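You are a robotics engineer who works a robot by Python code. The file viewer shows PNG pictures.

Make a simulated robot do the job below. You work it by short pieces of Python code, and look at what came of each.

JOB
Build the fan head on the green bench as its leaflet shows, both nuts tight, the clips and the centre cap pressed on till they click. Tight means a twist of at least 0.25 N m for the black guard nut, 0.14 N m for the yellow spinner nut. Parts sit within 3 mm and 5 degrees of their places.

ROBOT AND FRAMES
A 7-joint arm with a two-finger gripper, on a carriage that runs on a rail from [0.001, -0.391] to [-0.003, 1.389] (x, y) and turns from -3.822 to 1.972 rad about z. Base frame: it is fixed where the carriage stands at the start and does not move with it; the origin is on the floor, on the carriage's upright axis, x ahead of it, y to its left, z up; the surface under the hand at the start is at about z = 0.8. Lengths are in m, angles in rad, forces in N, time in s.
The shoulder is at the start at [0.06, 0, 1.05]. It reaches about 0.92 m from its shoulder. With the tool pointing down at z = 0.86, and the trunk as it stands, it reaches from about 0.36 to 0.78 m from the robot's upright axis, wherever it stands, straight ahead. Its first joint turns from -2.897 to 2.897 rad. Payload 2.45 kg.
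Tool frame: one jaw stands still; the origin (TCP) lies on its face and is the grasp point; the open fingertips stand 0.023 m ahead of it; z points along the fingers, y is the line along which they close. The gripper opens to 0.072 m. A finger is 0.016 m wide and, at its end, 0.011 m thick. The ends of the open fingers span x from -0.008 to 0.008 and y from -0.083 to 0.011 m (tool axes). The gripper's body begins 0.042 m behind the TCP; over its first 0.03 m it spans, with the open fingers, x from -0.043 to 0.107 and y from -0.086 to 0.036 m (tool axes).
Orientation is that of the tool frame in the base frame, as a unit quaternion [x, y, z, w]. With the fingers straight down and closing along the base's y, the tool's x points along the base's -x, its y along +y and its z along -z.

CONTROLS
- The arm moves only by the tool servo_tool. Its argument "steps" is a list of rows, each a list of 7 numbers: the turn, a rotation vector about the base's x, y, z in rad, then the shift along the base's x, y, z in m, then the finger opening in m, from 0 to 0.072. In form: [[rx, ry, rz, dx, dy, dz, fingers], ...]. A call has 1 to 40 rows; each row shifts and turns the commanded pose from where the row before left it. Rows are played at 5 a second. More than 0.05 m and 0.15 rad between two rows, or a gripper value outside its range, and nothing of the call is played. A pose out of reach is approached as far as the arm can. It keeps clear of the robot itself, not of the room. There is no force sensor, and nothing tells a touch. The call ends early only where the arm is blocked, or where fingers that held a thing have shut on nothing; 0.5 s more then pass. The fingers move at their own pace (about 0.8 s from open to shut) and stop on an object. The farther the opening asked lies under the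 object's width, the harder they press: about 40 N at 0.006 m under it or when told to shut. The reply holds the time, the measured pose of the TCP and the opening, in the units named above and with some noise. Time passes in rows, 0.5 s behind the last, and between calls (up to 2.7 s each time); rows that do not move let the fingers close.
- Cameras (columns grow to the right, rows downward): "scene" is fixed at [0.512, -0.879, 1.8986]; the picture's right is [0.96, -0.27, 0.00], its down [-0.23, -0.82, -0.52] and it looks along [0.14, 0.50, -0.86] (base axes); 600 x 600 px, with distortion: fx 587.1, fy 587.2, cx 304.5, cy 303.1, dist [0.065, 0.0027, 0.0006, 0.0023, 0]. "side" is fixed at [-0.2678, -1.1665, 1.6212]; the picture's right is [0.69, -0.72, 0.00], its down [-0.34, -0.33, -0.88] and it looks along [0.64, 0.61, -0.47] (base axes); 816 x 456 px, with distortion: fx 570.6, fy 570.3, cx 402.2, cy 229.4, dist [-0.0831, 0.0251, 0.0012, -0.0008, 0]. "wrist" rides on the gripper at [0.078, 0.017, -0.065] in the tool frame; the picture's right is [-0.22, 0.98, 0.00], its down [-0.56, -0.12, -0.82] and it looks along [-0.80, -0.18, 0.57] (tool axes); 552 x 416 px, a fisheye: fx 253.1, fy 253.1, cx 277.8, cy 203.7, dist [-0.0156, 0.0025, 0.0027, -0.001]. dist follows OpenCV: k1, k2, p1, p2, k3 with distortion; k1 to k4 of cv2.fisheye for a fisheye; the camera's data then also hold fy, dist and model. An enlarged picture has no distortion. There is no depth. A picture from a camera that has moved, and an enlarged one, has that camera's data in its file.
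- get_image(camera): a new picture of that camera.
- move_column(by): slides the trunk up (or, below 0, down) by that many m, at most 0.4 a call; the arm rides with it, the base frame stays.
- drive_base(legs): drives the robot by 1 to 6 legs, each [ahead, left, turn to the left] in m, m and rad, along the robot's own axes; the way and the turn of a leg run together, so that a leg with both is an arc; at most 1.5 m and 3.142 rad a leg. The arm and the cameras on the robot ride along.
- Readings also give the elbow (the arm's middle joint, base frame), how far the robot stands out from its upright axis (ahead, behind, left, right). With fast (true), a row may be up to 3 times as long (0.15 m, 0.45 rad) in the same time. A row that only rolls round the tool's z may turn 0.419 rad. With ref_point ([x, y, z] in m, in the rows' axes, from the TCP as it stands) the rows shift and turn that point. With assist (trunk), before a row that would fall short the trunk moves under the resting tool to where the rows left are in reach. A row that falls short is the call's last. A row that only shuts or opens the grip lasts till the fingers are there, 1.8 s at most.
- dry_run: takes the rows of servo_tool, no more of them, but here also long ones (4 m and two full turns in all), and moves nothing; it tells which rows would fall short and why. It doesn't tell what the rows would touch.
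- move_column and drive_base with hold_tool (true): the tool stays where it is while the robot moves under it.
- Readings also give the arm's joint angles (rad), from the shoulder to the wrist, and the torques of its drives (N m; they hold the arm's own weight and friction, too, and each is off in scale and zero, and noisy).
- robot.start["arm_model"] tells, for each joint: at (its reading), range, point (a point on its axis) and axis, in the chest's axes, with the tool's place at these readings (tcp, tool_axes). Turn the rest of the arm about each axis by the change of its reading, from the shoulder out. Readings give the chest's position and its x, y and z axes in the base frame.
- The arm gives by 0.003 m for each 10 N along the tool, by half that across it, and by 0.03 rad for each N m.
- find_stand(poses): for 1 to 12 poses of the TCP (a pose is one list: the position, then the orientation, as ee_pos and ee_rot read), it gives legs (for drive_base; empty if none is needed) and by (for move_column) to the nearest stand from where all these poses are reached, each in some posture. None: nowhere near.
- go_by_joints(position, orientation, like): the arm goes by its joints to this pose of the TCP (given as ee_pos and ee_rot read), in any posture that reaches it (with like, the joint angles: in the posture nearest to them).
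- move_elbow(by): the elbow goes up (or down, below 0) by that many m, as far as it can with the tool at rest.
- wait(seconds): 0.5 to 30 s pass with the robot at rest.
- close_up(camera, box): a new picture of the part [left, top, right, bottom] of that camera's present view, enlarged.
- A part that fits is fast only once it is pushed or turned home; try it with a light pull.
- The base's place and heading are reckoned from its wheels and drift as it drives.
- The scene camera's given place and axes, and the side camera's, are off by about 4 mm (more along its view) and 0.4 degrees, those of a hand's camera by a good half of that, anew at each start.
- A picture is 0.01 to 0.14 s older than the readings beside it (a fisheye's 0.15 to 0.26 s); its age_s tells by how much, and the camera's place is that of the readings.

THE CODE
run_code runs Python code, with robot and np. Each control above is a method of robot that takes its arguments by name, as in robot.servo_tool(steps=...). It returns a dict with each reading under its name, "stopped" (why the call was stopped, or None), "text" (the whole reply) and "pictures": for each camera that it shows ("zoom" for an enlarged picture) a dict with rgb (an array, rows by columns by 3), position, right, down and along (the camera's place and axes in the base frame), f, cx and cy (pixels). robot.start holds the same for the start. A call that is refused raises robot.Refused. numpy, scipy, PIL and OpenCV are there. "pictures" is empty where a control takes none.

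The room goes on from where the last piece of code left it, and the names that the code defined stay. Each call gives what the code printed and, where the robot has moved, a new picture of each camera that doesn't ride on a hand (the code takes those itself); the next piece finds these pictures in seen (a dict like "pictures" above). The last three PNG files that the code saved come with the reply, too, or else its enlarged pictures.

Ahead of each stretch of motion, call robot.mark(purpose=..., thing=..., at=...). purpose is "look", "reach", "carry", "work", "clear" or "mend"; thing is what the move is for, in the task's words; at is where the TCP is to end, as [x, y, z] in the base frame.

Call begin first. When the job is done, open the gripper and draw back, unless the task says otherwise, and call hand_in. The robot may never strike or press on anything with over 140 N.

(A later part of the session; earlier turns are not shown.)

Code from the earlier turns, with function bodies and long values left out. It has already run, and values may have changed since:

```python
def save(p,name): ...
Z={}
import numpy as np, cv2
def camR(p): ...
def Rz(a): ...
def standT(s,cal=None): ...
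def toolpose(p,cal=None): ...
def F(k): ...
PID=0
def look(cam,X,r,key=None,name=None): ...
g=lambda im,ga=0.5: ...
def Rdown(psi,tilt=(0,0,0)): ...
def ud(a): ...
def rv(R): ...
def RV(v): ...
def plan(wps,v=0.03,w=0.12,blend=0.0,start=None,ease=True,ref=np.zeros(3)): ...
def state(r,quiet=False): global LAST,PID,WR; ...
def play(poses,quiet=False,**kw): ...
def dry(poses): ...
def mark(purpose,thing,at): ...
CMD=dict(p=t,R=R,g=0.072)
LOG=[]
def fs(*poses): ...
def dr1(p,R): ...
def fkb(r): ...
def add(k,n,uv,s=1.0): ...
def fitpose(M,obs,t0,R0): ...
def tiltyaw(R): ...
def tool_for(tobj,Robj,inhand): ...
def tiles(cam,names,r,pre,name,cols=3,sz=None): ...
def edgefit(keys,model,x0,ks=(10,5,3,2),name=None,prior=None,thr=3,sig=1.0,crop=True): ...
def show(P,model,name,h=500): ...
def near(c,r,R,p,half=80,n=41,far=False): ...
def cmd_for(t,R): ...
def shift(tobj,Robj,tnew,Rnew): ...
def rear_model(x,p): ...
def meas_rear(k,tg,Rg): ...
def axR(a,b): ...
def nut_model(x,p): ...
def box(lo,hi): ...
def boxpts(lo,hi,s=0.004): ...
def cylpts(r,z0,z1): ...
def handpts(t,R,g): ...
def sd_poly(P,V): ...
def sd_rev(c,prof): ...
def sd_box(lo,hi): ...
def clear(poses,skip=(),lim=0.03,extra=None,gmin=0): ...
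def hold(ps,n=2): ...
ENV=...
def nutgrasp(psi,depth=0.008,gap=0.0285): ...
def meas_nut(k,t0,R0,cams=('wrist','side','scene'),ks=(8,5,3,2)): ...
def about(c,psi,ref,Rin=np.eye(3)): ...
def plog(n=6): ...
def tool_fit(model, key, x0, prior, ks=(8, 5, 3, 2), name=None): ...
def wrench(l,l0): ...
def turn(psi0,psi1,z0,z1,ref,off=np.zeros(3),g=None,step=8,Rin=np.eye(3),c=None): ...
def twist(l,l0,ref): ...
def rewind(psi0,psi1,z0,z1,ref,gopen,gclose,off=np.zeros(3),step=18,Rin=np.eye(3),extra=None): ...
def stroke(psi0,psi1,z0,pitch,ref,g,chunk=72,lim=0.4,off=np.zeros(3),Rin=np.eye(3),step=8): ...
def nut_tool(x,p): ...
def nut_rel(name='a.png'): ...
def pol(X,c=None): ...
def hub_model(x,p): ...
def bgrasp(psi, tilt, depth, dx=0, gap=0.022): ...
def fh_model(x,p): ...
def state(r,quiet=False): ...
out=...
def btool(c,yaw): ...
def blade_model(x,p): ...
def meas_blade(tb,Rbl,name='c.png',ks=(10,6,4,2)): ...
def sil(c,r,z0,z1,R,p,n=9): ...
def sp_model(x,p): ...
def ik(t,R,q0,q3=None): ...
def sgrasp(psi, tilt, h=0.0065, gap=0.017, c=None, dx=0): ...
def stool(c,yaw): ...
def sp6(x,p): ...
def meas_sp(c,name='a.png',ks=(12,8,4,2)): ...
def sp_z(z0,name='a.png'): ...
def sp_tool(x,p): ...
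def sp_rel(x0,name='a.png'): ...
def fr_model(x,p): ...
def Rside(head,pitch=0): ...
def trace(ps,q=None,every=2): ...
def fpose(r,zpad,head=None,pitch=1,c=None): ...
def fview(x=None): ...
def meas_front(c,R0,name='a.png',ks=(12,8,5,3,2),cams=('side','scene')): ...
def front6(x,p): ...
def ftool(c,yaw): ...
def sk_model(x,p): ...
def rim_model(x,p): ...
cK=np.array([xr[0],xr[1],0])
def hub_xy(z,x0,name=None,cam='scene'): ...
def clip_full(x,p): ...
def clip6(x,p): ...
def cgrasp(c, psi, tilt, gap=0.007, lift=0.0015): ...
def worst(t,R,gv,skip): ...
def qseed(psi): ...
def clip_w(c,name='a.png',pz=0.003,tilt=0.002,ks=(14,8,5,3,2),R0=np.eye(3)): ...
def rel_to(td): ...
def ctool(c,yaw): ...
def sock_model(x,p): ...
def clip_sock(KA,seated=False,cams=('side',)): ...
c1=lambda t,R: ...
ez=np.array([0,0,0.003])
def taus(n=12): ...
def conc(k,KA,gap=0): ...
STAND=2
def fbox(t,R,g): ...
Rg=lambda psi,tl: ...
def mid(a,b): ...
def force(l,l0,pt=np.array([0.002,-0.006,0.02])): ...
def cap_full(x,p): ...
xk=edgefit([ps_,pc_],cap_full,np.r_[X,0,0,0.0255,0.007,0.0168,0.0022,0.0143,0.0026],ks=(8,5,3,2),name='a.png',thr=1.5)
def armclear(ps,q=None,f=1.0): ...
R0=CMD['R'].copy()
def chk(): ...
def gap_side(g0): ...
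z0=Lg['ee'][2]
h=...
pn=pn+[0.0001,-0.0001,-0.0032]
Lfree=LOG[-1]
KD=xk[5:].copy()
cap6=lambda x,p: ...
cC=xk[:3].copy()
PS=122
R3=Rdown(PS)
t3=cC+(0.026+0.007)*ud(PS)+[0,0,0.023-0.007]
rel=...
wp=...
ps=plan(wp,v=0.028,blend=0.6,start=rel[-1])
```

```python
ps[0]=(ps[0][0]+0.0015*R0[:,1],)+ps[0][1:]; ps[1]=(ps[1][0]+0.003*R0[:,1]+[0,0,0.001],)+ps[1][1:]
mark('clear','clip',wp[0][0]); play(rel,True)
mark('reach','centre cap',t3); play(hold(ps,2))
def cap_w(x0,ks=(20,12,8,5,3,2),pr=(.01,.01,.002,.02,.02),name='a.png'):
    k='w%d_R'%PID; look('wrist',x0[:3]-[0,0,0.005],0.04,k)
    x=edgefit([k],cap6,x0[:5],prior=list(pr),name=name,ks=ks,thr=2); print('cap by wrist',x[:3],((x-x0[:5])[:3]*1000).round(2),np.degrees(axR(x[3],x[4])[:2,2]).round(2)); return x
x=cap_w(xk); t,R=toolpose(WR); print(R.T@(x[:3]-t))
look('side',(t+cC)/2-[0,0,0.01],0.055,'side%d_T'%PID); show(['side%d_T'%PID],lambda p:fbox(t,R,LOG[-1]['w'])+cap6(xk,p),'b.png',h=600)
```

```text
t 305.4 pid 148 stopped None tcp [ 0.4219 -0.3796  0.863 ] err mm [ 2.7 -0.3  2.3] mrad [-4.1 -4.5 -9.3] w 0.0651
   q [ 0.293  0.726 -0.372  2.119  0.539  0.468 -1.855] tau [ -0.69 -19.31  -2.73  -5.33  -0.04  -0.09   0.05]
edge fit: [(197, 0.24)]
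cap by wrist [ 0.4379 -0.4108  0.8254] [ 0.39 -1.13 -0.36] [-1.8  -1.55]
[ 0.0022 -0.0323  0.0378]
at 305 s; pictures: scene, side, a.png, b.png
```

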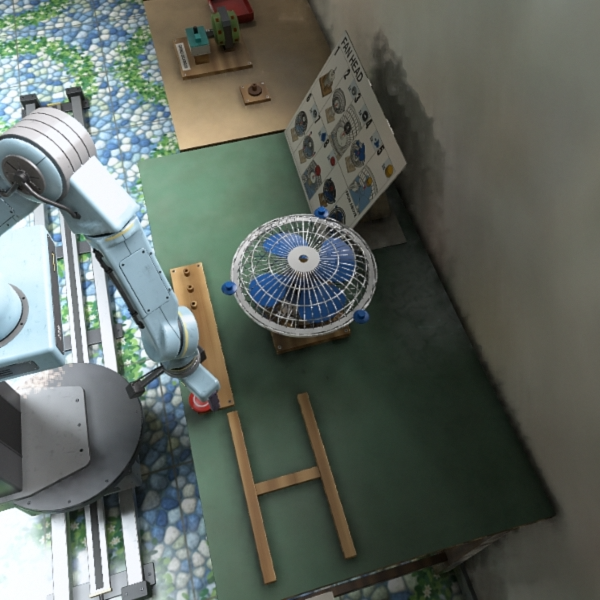

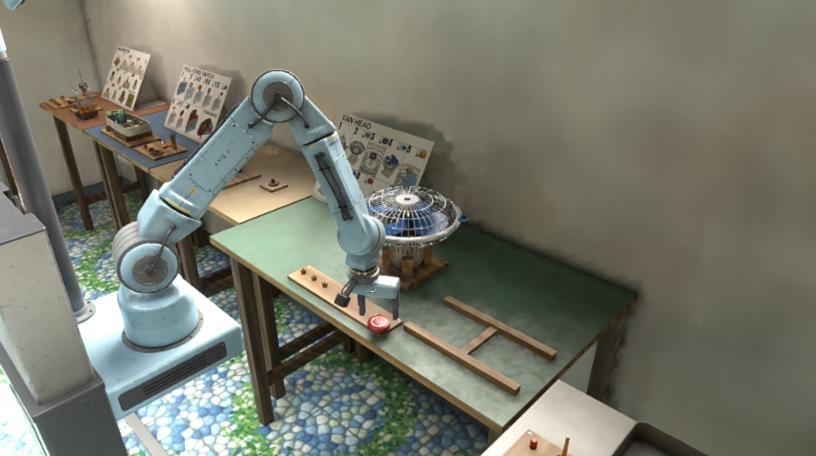

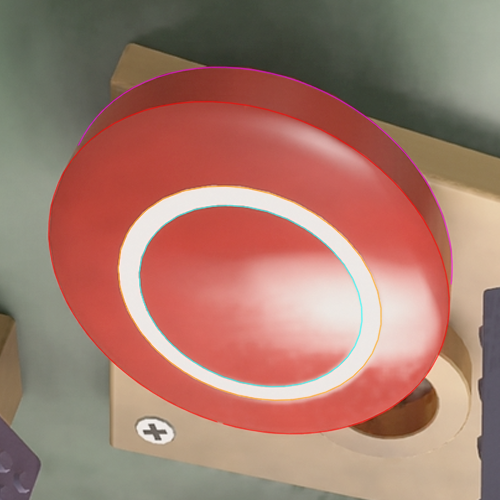

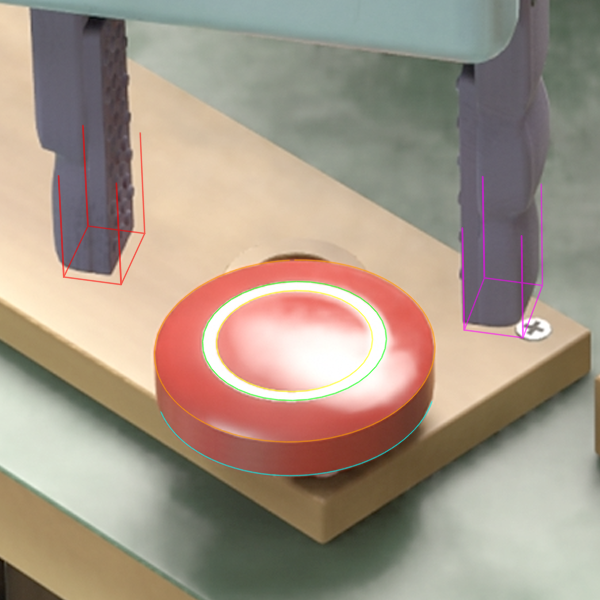

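```python
Rk=axR(x[3],x[4]); Rd=Rk@R3; td=x[:3]-Rd@np.array([0,-0.029,0.016])
Rs=standT(STAND)[0]; Rcmd=Rs.T@Rk@axR(*np.cross([0,0,1],-R[:,2])[:2]).T@Rs@CMD['R']
p1=rel_to(td); ps=plan([(p1+0.002*ud(PS)+[0,0,0.008],Rcmd,0.064),(p1,Rcmd,0.061)],v=0.006,blend=0.4); play(hold(ps,2))
x=cap_w(x,pr=(.01,.01,.001,.02,.02)); t,R=toolpose(WR); ih=R.T@(x[:3]-t); print(ih,np.degrees(R.T@axR(x[3],x[4])[:,2])[:2])
look('side',(t+cC)/2-[0,0,0.01],0.055,'side%d_T'%PID); show(['side%d_T'%PID],lambda p:fbox(t,R,LOG[-1]['w'])+cap6(xk,p),'b.png',h=700)
```

```text
t 307.1 pid 149 stopped None tcp [ 0.4189 -0.3851  0.8422] err mm [ 0.4 -1.2  3. ] mrad [-7.6 -1.  -8.6] w 0.062
   q [ 0.379  0.764 -0.298  2.117  0.632  0.419 -1.948] tau [ -0.58 -19.68  -2.38  -5.04  -0.11  -0.03  -0.01]
edge fit: [(197, 0.25)]
cap by wrist [ 0.438  -0.4108  0.8252] [ 0.11 -0.03 -0.22] [-1.81 -1.63]
[-0.0028 -0.0295  0.0171] [ 0.3439 -0.1296]
at 307 s; pictures: scene, side, a.png, b.png
```

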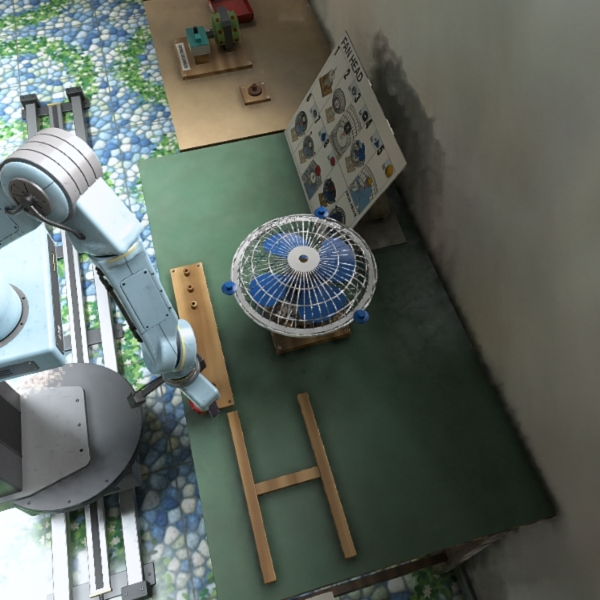

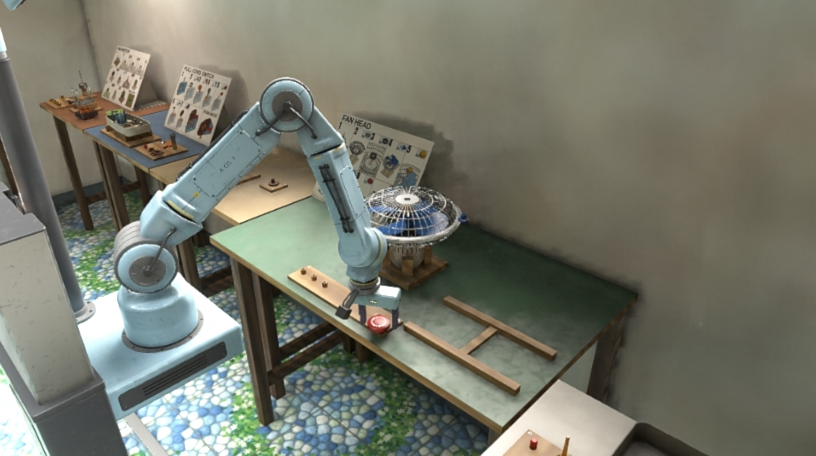

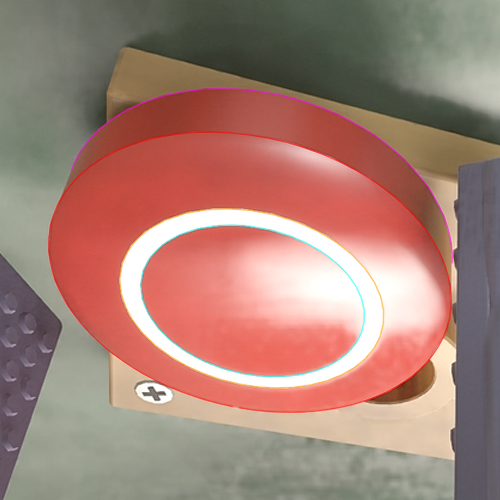

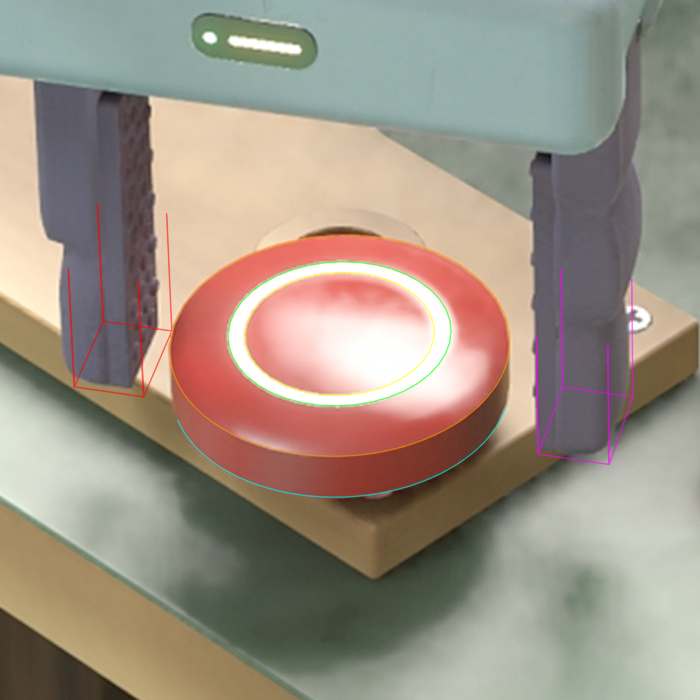

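```python
p0=CMD['p'].copy();R0=CMD['R'].copy(); d=R0@np.array([-0.0024,-0.003,0.0007])
mark('reach','centre cap',t+d)
play([(p0+d*0.6,R0,0.058),(p0+d,R0,0.055),(p0+d,R0,0.044),(p0+d,R0,0.044),(p0+d,R0,0.044)])
x=cap_w(x,pr=(.01,.01,.001,.05,.05)); t,R=toolpose(WR); k_in=(R.T@(x[:3]-t),R.T@axR(x[3],x[4])); print(k_in[0],np.degrees(k_in[1][:2,2]))
ENV.pop('cap',None); hb=np.r_[hub_xy(0.9572+0.0456,cK[:2]),0.9572+0.0456]; print(hb)
ktool=lambda c,yaw=0:cmd_for(*tool_for(c,Rz(np.radians(yaw)),k_in))
KPT=np.vstack([cylpts(0.026,0,-0.008),cylpts(0.007,-0.008,-0.017)]); held=k_in[0]+KPT@k_in[1].T
c0=x[:3].copy(); dv=(hb-c0)*[1,1,0]; dv/=np.linalg.norm(dv)
wp=[(CMD['p']+[0,0,0.02],None,0.044)]+[(*ktool(c-ez),0.044) for c in (c0+0.06*dv+[0,0,0.15],hb-0.125*dv+[0,0,0.05],hb-0.03*dv+[0,0,0.045],hb+[0,0,0.027])]
ps=plan(wp,v=0.03,blend=1.0)
clear([(p+ez,a,b) for p,a,b in ps],extra=held,gmin=0.051); armclear(ps); dry(ps);
```

```text
t 308.6 pid 150 stopped None tcp [ 0.4229 -0.3864  0.8412] err mm [ 0.7 -1.2  2.6] mrad [-1.8 -1.7 -4. ] w 0.0499
   q [ 0.38   0.771 -0.297  2.101  0.623  0.431 -1.948] tau [ -0.39 -19.48  -2.35  -5.34  -0.13   0.    -0.01]
edge fit: [(187, 0.23)]
cap by wrist [ 0.437  -0.4101  0.8255] [-1.03  0.7   0.26] [-1.54 -1.78]
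[ 0.0006 -0.0253  0.0156] [-0.0878 -0.1856]
edge fit: [(89, 0.4)]
[ 0.6812 -0.2651  1.0028]
clear: board/held 7.4@0, front/held 9.3@16, ring/held 9.6@0, board/mov 16.8@0, table/held 17.4@0, board/fix 17.5@0, ring/fix 18.3@0, front/fix 18.8@16, batten/mov 18.9@0, front/mov 19.0@16, table/mov 26.5@0, table/fix 27.3@0, ring/mov 27.3@0 | rows 17
arm {'rear': (0.096, 0)} elbow [ 0.368  -0.1541  1.3189] [-0.    0.76 -0.31  1.25 -0.16  1.37 -1.25]
every row is in reach
at 309 s; pictures: scene, side, a.png
```

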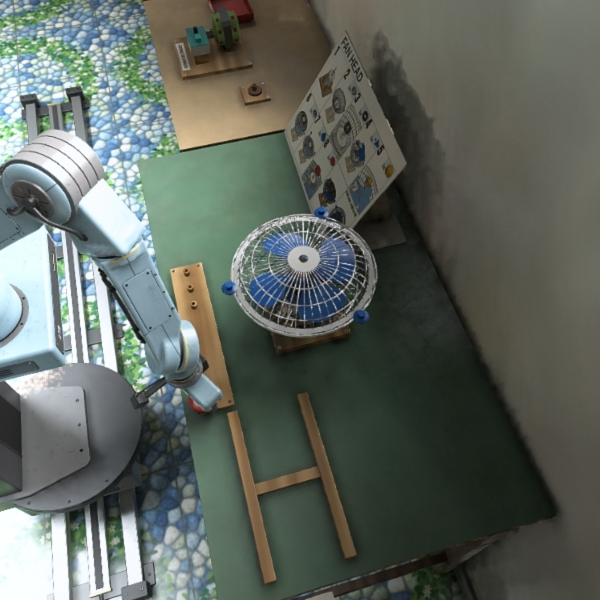

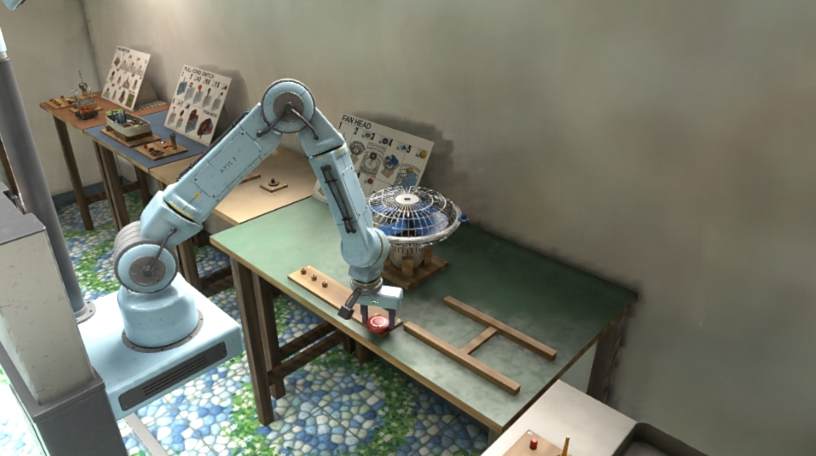

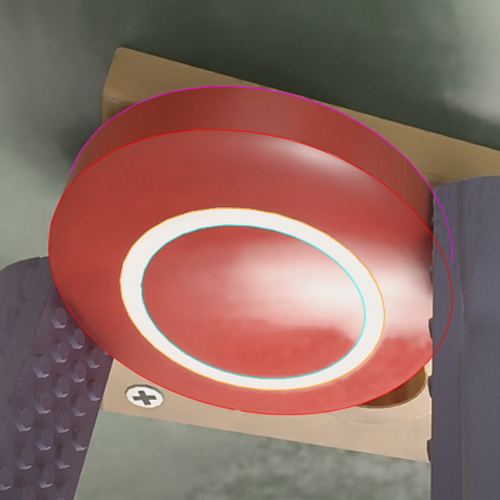

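```python
mark('carry','centre cap',ktool(hb+[0,0,0.008])[0]); play(hold(ps,2)); Lfree=LOG[-1]
def cap_hub():
    t,R=toolpose(WR); c=t+R@k_in[0]; v=np.cross([0,0,1],(R@k_in[1])[:,2])
    ks=['%s%d_H'%(cam,PID) for cam in ('side','scene','wrist')]
    for cam,k in zip(('side','scene','wrist'),ks): look(cam,(c+hb)/2,0.045,k)
    x=edgefit(ks[:2],cap6,np.r_[c,v[:2]],prior=[.01,.01,.01,.03,.03],ks=(18,12,8,5,3,2),thr=2)
    xw=edgefit(ks[2:],cap6,np.r_[c,v[:2]],prior=[.01,.01,.003,.03,.03],ks=(10,5,3,2),thr=2)
    u=axR(x[3],x[4])[:,2]; d=x[:3]-0.008*u-hb
    print('underside - hub',(d*1000).round(2),'tilt',np.degrees(u[:2]).round(2),'wrist tilt',np.degrees(axR(xw[3],xw[4])[:2,2]).round(2),'slid',((xw[:3]-c)*1000).round(2))
    pw=F(ks[2]); pw['position']=pw['position']+x[:3]-xw[:3]
    show(ks[:2]+[pw],lambda p:cap6(x,p)+[near(hb,0.03,None,p,120)],'a.png',h=500); return x,d
x,d=cap_hub()
```

```text
t 312.5 pid 151 stopped None tcp [ 0.6696 -0.2458  1.0451] err mm [ 1.4 -3.7  3. ] mrad [ 0.3 -2.9 -1.2] w 0.0499
   q [-0.126  0.805 -0.565  1.241  0.017  1.428 -1.401] tau [ -0.31 -24.06  -3.74 -10.31  -0.13  -0.08   0.01]
edge fit: [(170, 0.26), (138, 0.26)]
edge fit: [(181, 0.27)]
underside - hub [ 1.05 -2.12 18.85] tilt [-0.19  0.06] wrist tilt [-0.22 -0.11] slid [-0.14  0.24  0.  ]
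at 313 s; pictures: scene, side, a.png
```

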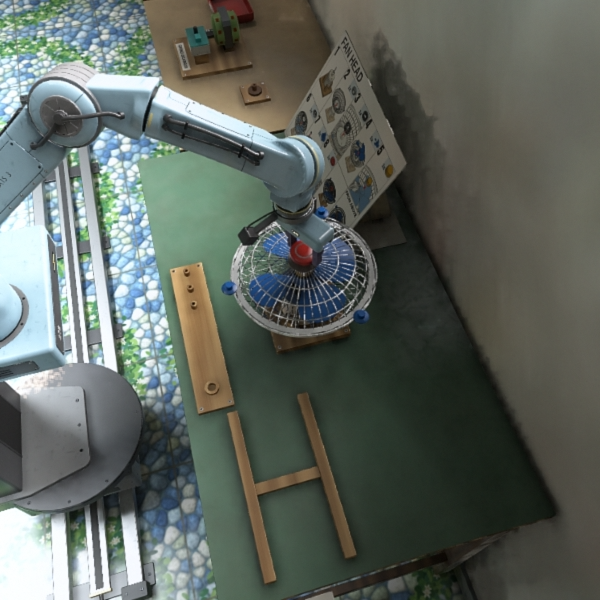

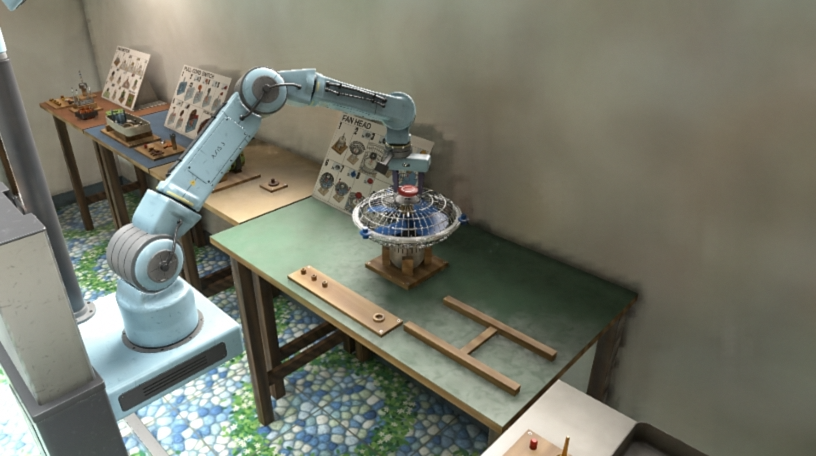

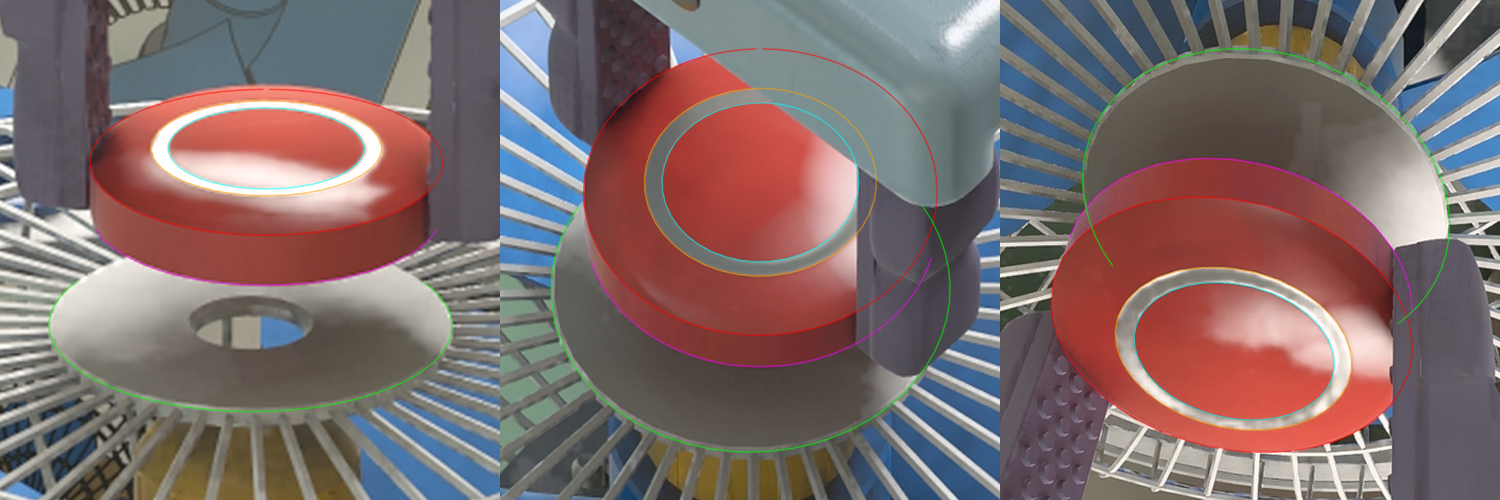

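```python
p0=CMD['p'].copy(); R0=RV([0,0.003,0])@CMD['R']; dl=np.r_[-d[:2]*0.85,0]
play(hold(plan([(p0+dl-[0,0,0.005],R0,None),(p0+dl-[0,0,0.0095],R0,None)],v=0.003,blend=0.4),2)); print(force(LOG[-1],Lfree)); x,d=cap_hub()
```

```text
t 314.2 pid 152 stopped None tcp [ 0.6682 -0.2425  1.0357] err mm [ 0.9 -2.2  3. ] mrad [ 1.7 -5.3 -1.4] w 0.0499
   q [-0.133  0.808 -0.562  1.265  0.033  1.393 -1.391] tau [ -0.47 -23.71  -3.86 -10.6   -0.21  -0.02   0.02]
[ 0.5 -0.1 -0.3]
edge fit: [(176, 0.32), (131, 0.25)]
edge fit: [(187, 0.26)]
underside - hub [-0.27  1.25  8.54] tilt [-0.2   0.04] wrist tilt [-0.31 -0.06] slid [-0.15  0.23  0.  ]
at 314 s; pictures: scene, side, a.png
```

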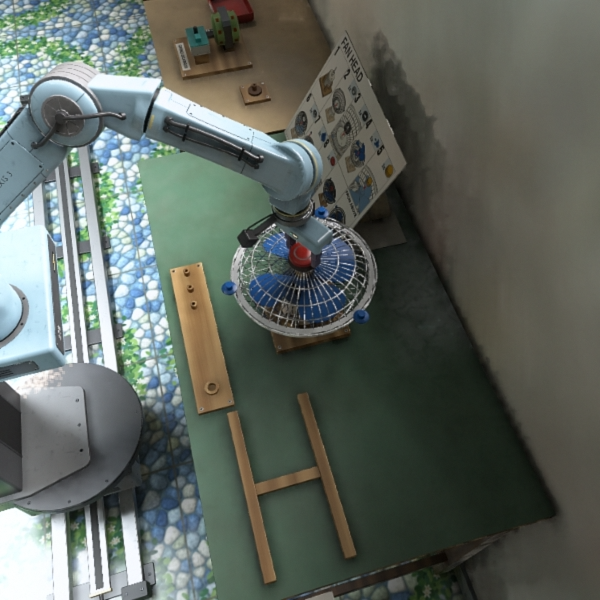

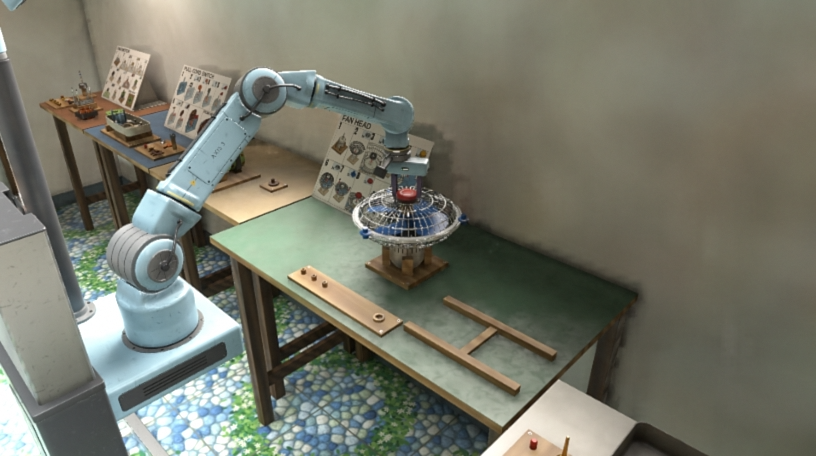

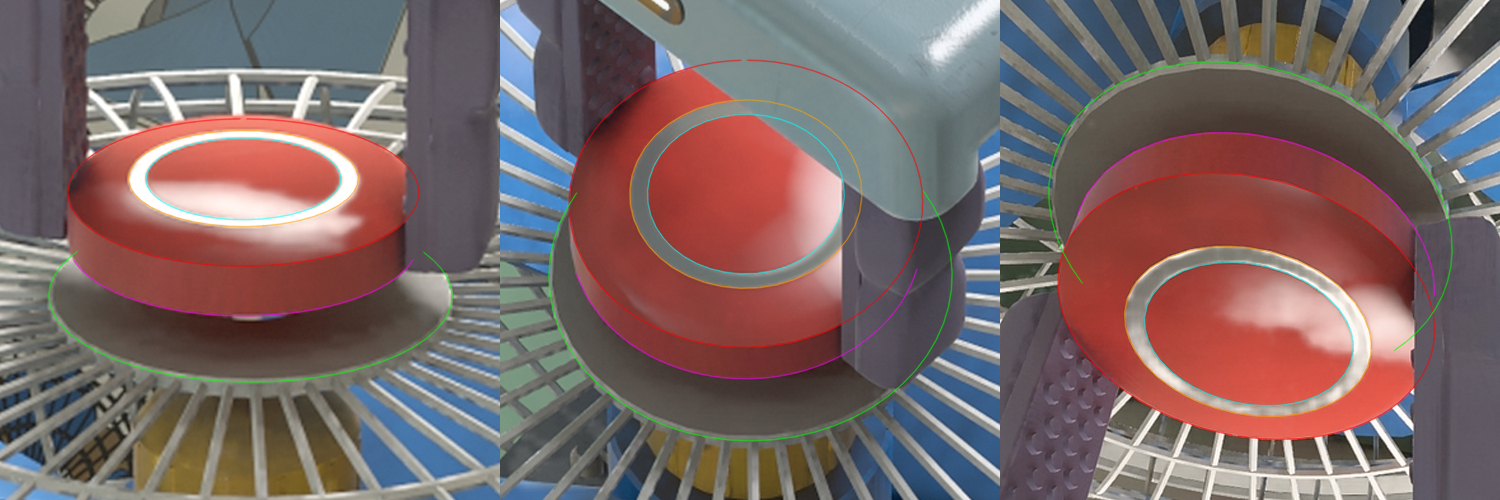

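```python
p0=CMD['p'].copy(); dl=np.array([0.0002,-0.0009,0])
play(hold([(p0+dl-[0,0,h/1000],R0,0.044) for h in (0.7,2.2,4,5.3)],1)); print(force(LOG[-1],Lfree)); x,d=cap_hub()
```

```text
t 315.3 pid 153 stopped None tcp [ 0.6677 -0.2431  1.0314] err mm [ 0.2 -1.9  4. ] mrad [-0.3 -5.2 -2.4] w 0.0499
   q [-0.133  0.812 -0.56   1.272  0.04   1.381 -1.388] tau [ -0.51 -22.74  -3.36  -9.83  -0.04   0.02   0.03]
[ 0.2  0.3 -2.1]
edge fit: [(177, 0.28), (133, 0.27)]
edge fit: [(186, 0.25)]
underside - hub [-0.18  0.86  4.72] tilt [-0.21  0.05] wrist tilt [-0.26 -0.  ] slid [-0.15  0.24  0.02]
at 315 s; pictures: scene, side, a.png
```

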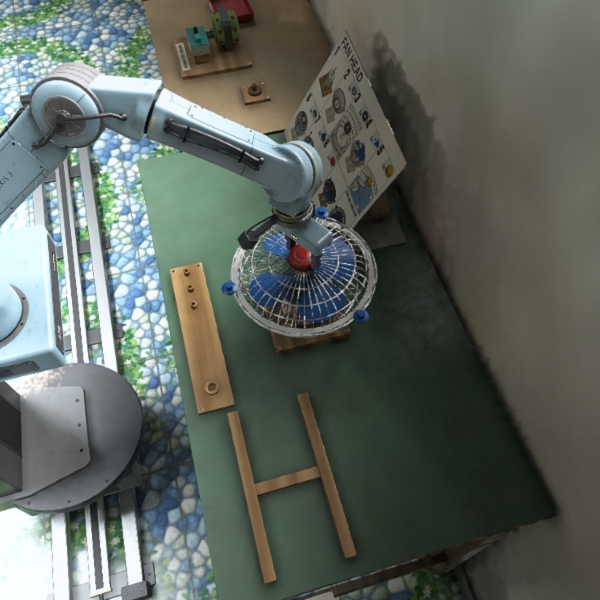

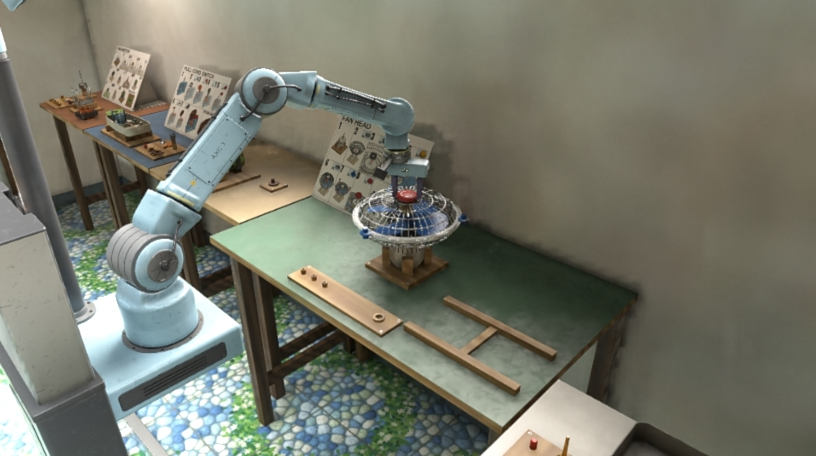

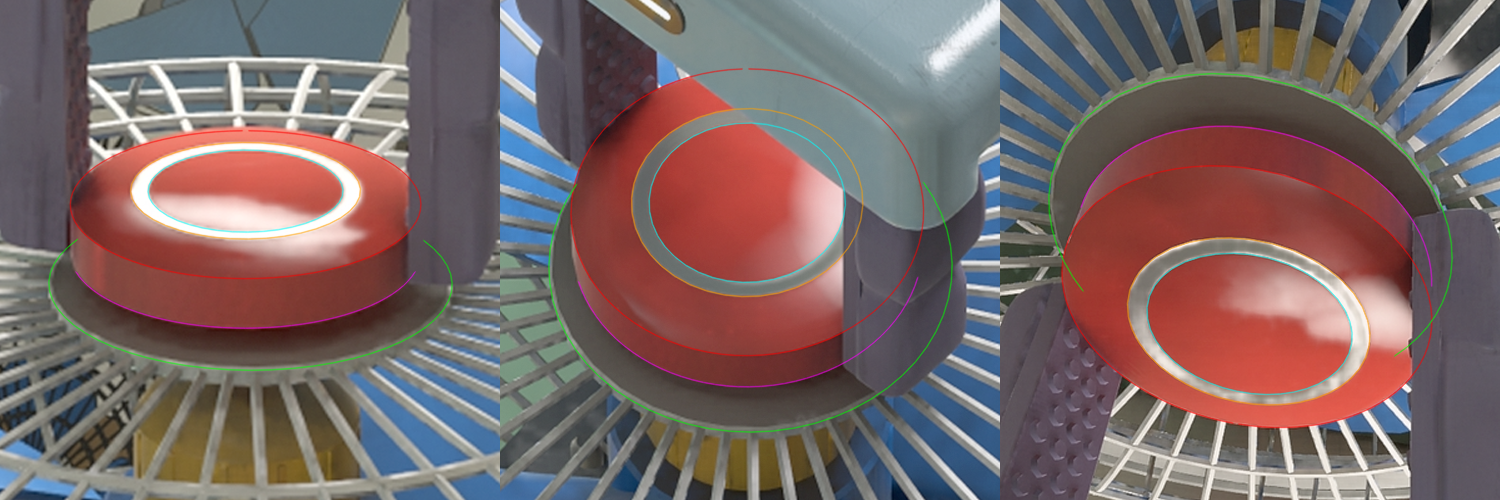

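```python
p0=CMD['p'].copy(); dl=np.array([0.0001,-0.0008,0])
play(hold([(p0+dl-[0,0,h/1000],R0,0.044) for h in (0.3,1.4,2.5)],1)); print(force(LOG[-1],Lfree)); x,d=cap_hub()
```

```text
t 316.2 pid 154 stopped None tcp [ 0.6669 -0.2432  1.0281] err mm [-0.7 -1.2  3.2] mrad [ 1.2 -6.5 -1.6] w 0.0499
   q [-0.131  0.813 -0.557  1.278  0.044  1.374 -1.388] tau [ -0.22 -23.82  -3.84 -10.76  -0.19  -0.02   0.  ]
[ 0.7 -0.2 -0.1]
edge fit: [(184, 0.31), (137, 0.27)]
edge fit: [(187, 0.27)]
underside - hub [-0.75  0.57  1.67] tilt [-0.18 -0.06] wrist tilt [-0.25 -0.08] slid [-0.17  0.23  0.04]
at 316 s; pictures: scene, side, a.png
```

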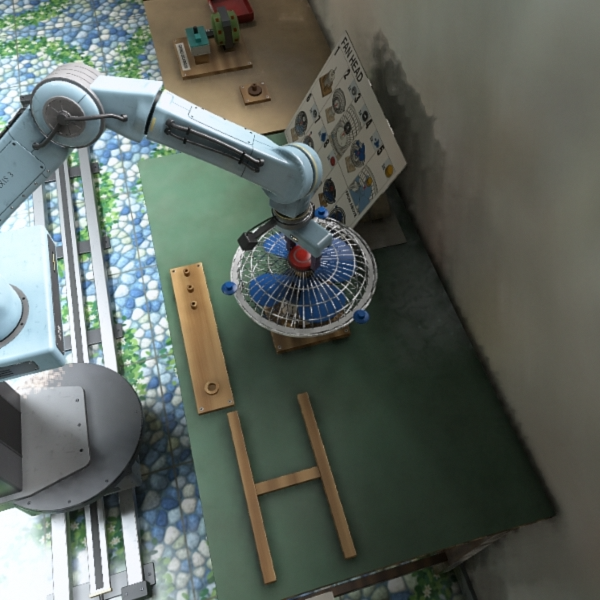

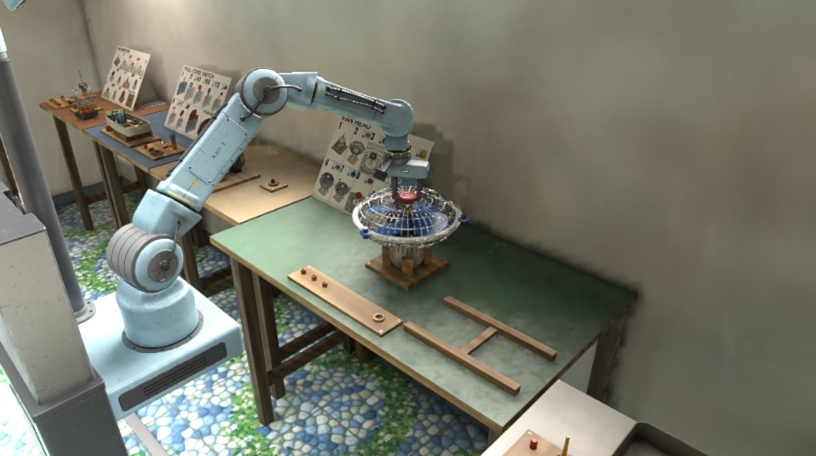

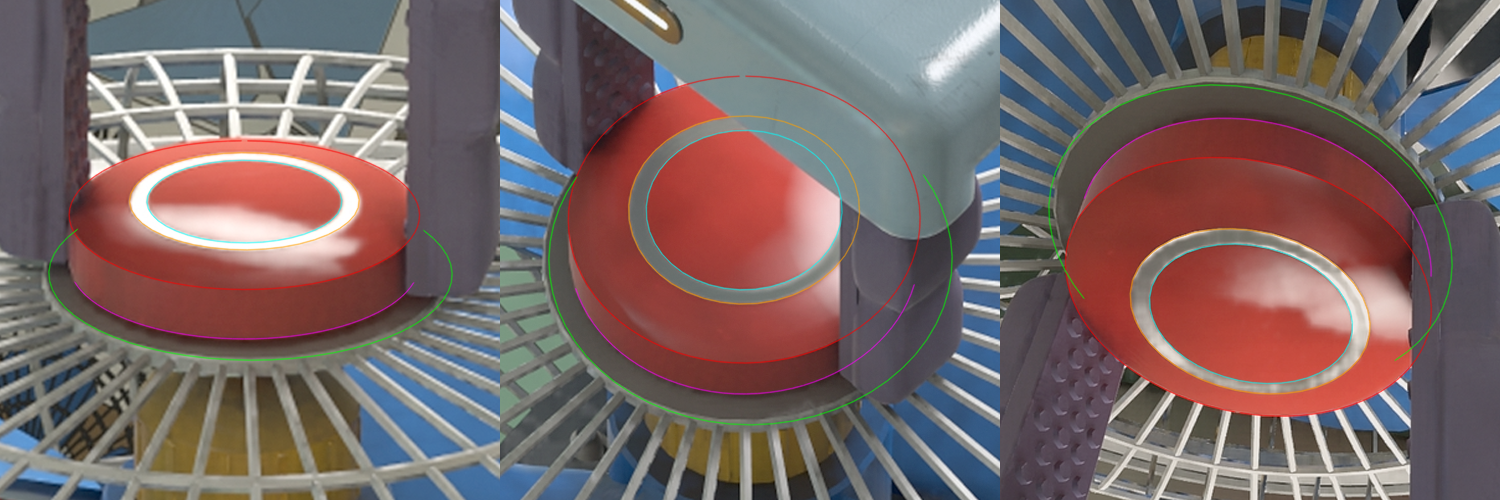

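```python
Lfree=LOG[-1]; pn=CMD['p']+[0.0007,0.0002,-0.0017]
mark('work','centre cap',toolpose(WR)[0]-[0,0,0.0017])
play(hold(plan([(pn-[0,0,0.008],None,None)],v=0.0025),2)); print(force(LOG[-1],Lfree)); x,d=cap_hub()
def hub_now():
    ks=['%s%d_H'%(cam,PID) for cam in ('side','scene')]
    y=edgefit(ks,lambda y,p:[near(np.r_[y,hb[2]],0.030,None,p,60)],hb[:2],ks=(8,5,3,2),thr=2); print('hub moved',((y-hb[:2])*1000).round(2),'hub-cK',((y-cK[:2])*1000).round(2),'cap-hub',((hb[:2]+d[:2]-y)*1000).round(2)); return y
hub_now()
```

```text
t 317.9 pid 155 stopped None tcp [ 0.668  -0.2444  1.0272] err mm [-0.3 -2.6 12. ] mrad [-2.3 -5.6 -3.3] w 0.0499
   q [-0.141  0.829 -0.585  1.269  0.063  1.382 -1.401] tau [  0.02 -15.2   -2.51  -6.1   -0.02  -0.65   0.  ]
[  1.2  -1.4 -15.3]
edge fit: [(177, 0.27), (138, 0.28)]
edge fit: [(185, 0.26)]
underside - hub [ 0.13 -0.41  0.31] tilt [-0.1   0.21] wrist tilt [-0.26  0.05] slid [-0.11  0.32 -0.06]
edge fit: [(37, 0.79), (31, 0.41)]
hub moved [0.48 0.29] hub-cK [-0.18 -0.89] cap-hub [-0.35 -0.7 ]
at 318 s; pictures: scene, side, a.png
```

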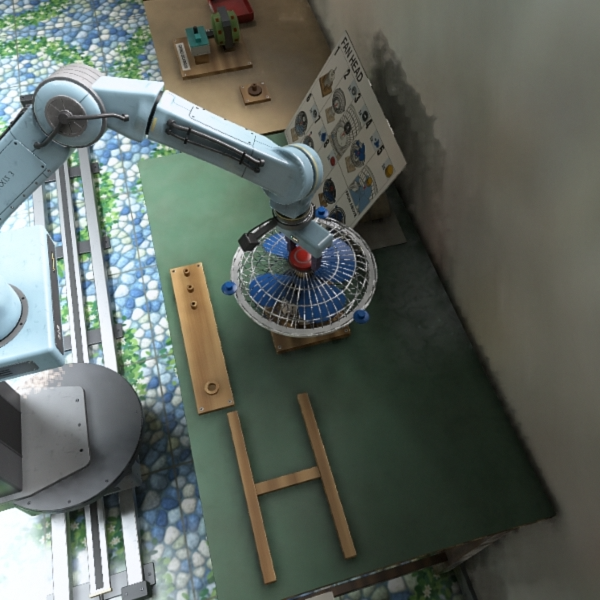

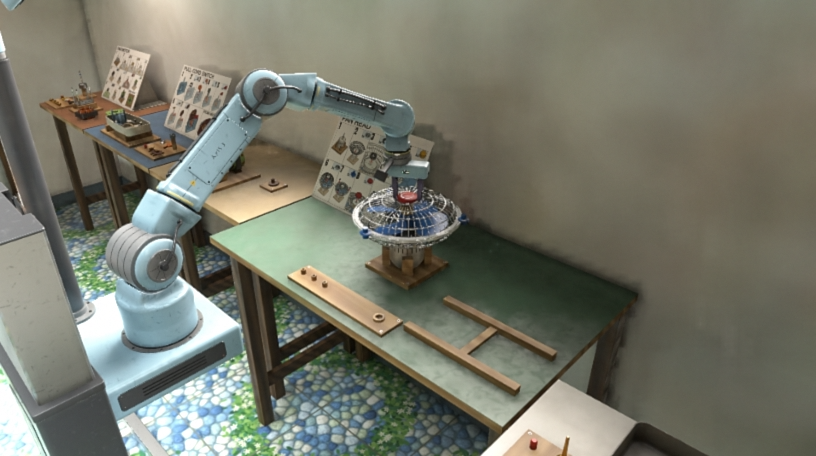

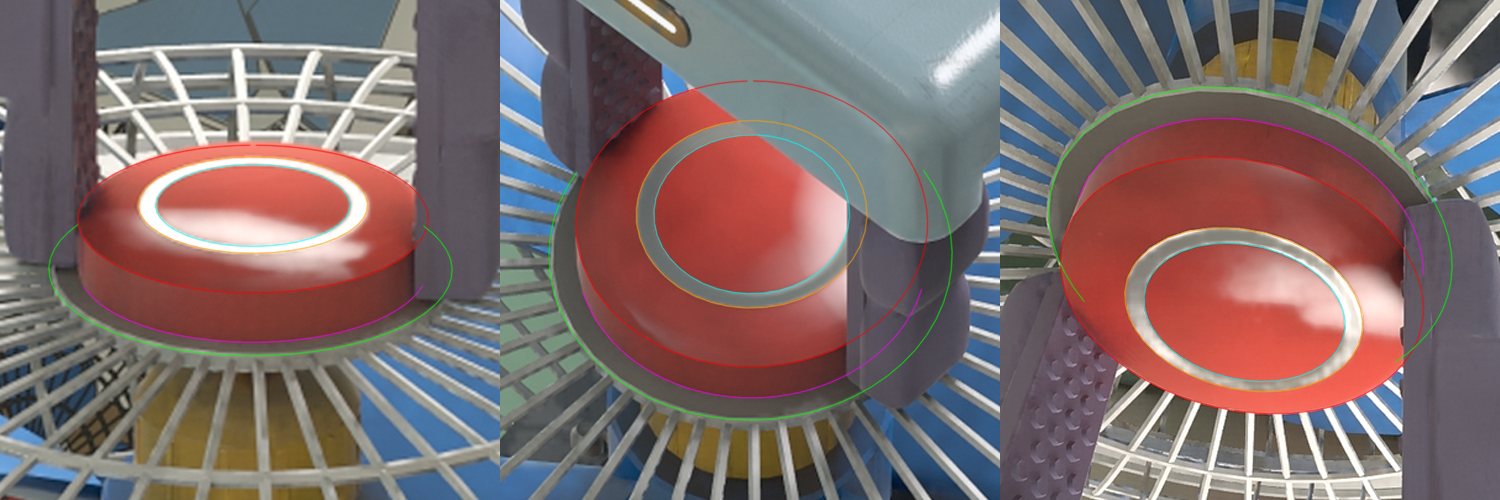

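```python
Hp=PID; dP=d.copy()
play([(pn+[0,0,h/1000],R0,0.044) for h in (-6.5,-4,-2,-0.6,0.2,0.6)]); print(force(LOG[-1],Lfree)); x,d=cap_hub(); hub_now()
```

```text
t 319.4 pid 156 stopped None tcp [ 0.6687 -0.2422  1.0275] err mm [ 0.4 -0.4  3.7] mrad [ 0.6 -1.2 -2. ] w 0.0499
   q [-0.143  0.826 -0.581  1.267  0.058  1.388 -1.401] tau [ -0.14 -24.66  -4.1  -11.08  -0.16  -0.07  -0.02]
[-0.  -0.1  1.4]
edge fit: [(177, 0.32), (135, 0.25)]
edge fit: [(188, 0.25)]
underside - hub [0.84 1.04 0.72] tilt [0.12 0.06] wrist tilt [-0.03  0.02] slid [-0.09  0.24 -0.04]
edge fit: [(24, 0.65), (19, 0.74)]
hub moved [ 1.57 -0.43] hub-cK [ 0.91 -1.61] cap-hub [-0.73  1.47]
at 319 s; pictures: scene, side, a.png
```

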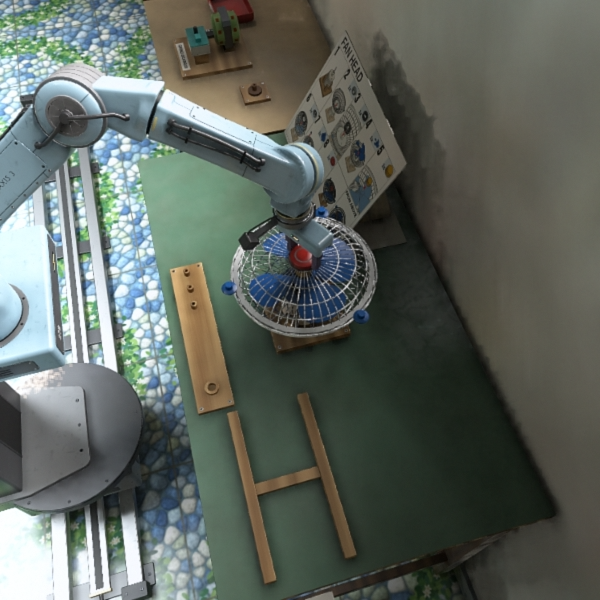

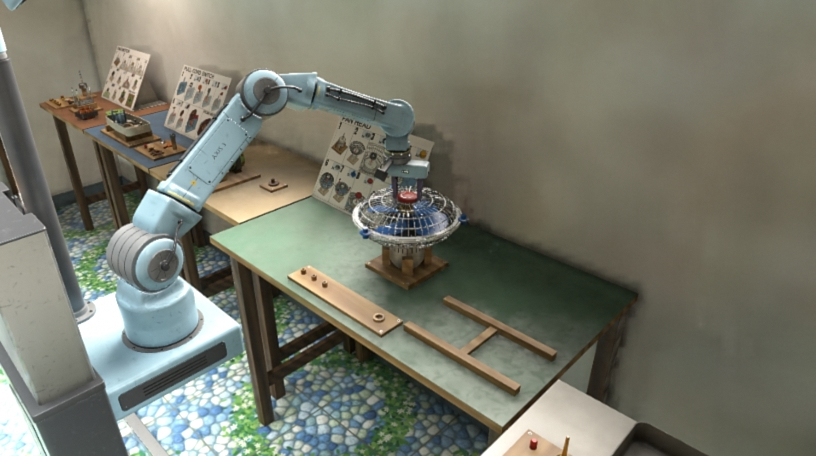

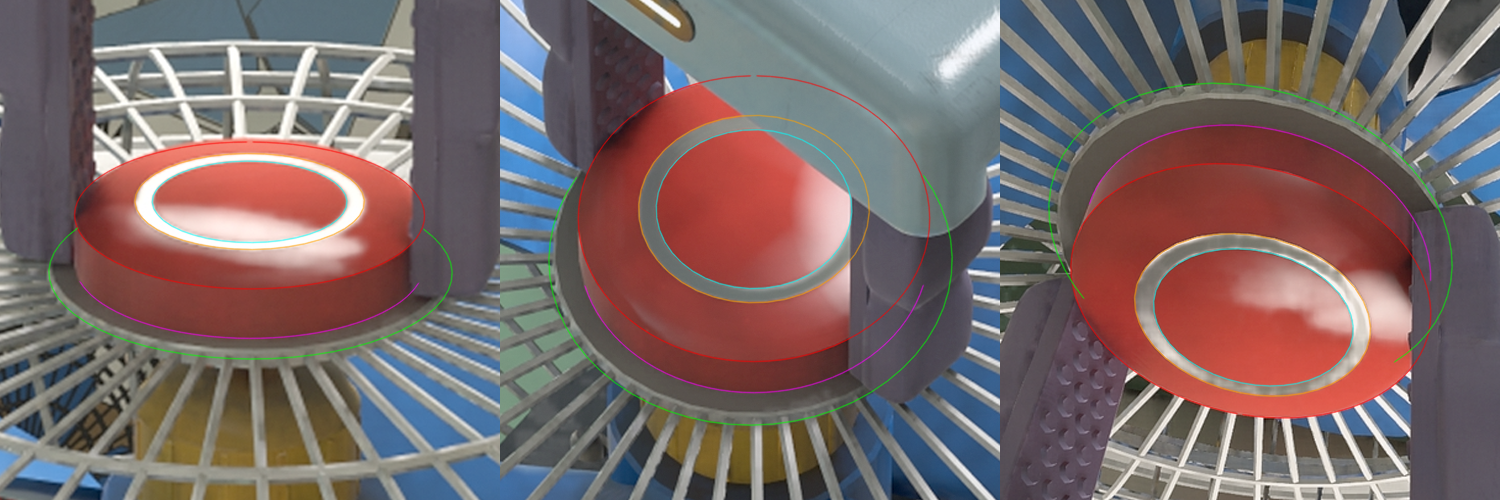

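```python
def inhand_view(k,ref):
    p=Z[k]; q=Z[ref]; H,W=q['rgb'].shape[:2]
    xs={}
    for kk in (k,ref):
        l=[l for l in LOG if l['pid']==Z[kk]['pid']][0]; Rs,ts=standT(STAND); t,R=Rs@l['t']+ts,Rs@l['R']
        xs[kk]=R.T@camR(F(kk)).T
    K=lambda p:np.array([[p['f'],0,p['cx']],[0,p['f'],p['cy']],[0,0,1]])
    Hm=K(q)@xs[ref].T@xs[k]@np.linalg.inv(K(p)); return cv2.warpPerspective(p['rgb'],Hm,(W,H),flags=cv2.INTER_CUBIC)
ref='w%d_H'%Hp; A=cv2.cvtColor(Z[ref]['rgb'],cv2.COLOR_RGB2GRAY); out=[]
for k in ('w154_H','w%d_H'%PID):
    B=cv2.cvtColor(inhand_view(k,ref),cv2.COLOR_RGB2GRAY); B=np.clip(B*(A.mean()/B.mean()),0,255).astype(np.uint8); out.append(cv2.resize(g(np.stack([A,B,B],-1),0.7),(760,760),interpolation=cv2.INTER_CUBIC))
save(np.hstack(out),'a.png')
```

```text
Traceback (most recent call last):
  File "code169", line 9, in <module>
    ref='w%d_H'%Hp; A=cv2.cvtColor(Z[ref]['rgb'],cv2.COLOR_RGB2GRAY); out=[]
                                   ~^^^^^
KeyError: 'w155_H'
at 319 s; pictures: none, as the robot has not moved
```

```python
ref='wrist%d_H'%Hp; A=cv2.cvtColor(Z[ref]['rgb'],cv2.COLOR_RGB2GRAY); out=[]
for k in ('wrist154_H','wrist%d_H'%PID):
    B=cv2.cvtColor(inhand_view(k,ref),cv2.COLOR_RGB2GRAY); B=np.clip(B*(A.mean()/B.mean()),0,255).astype(np.uint8); out.append(cv2.resize(g(np.stack([A,B,B],-1),0.7),(760,760),interpolation=cv2.INTER_CUBIC))
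save(np.hstack(out),'a.png')
```

```text
at 319 s; pictures: a.png
```

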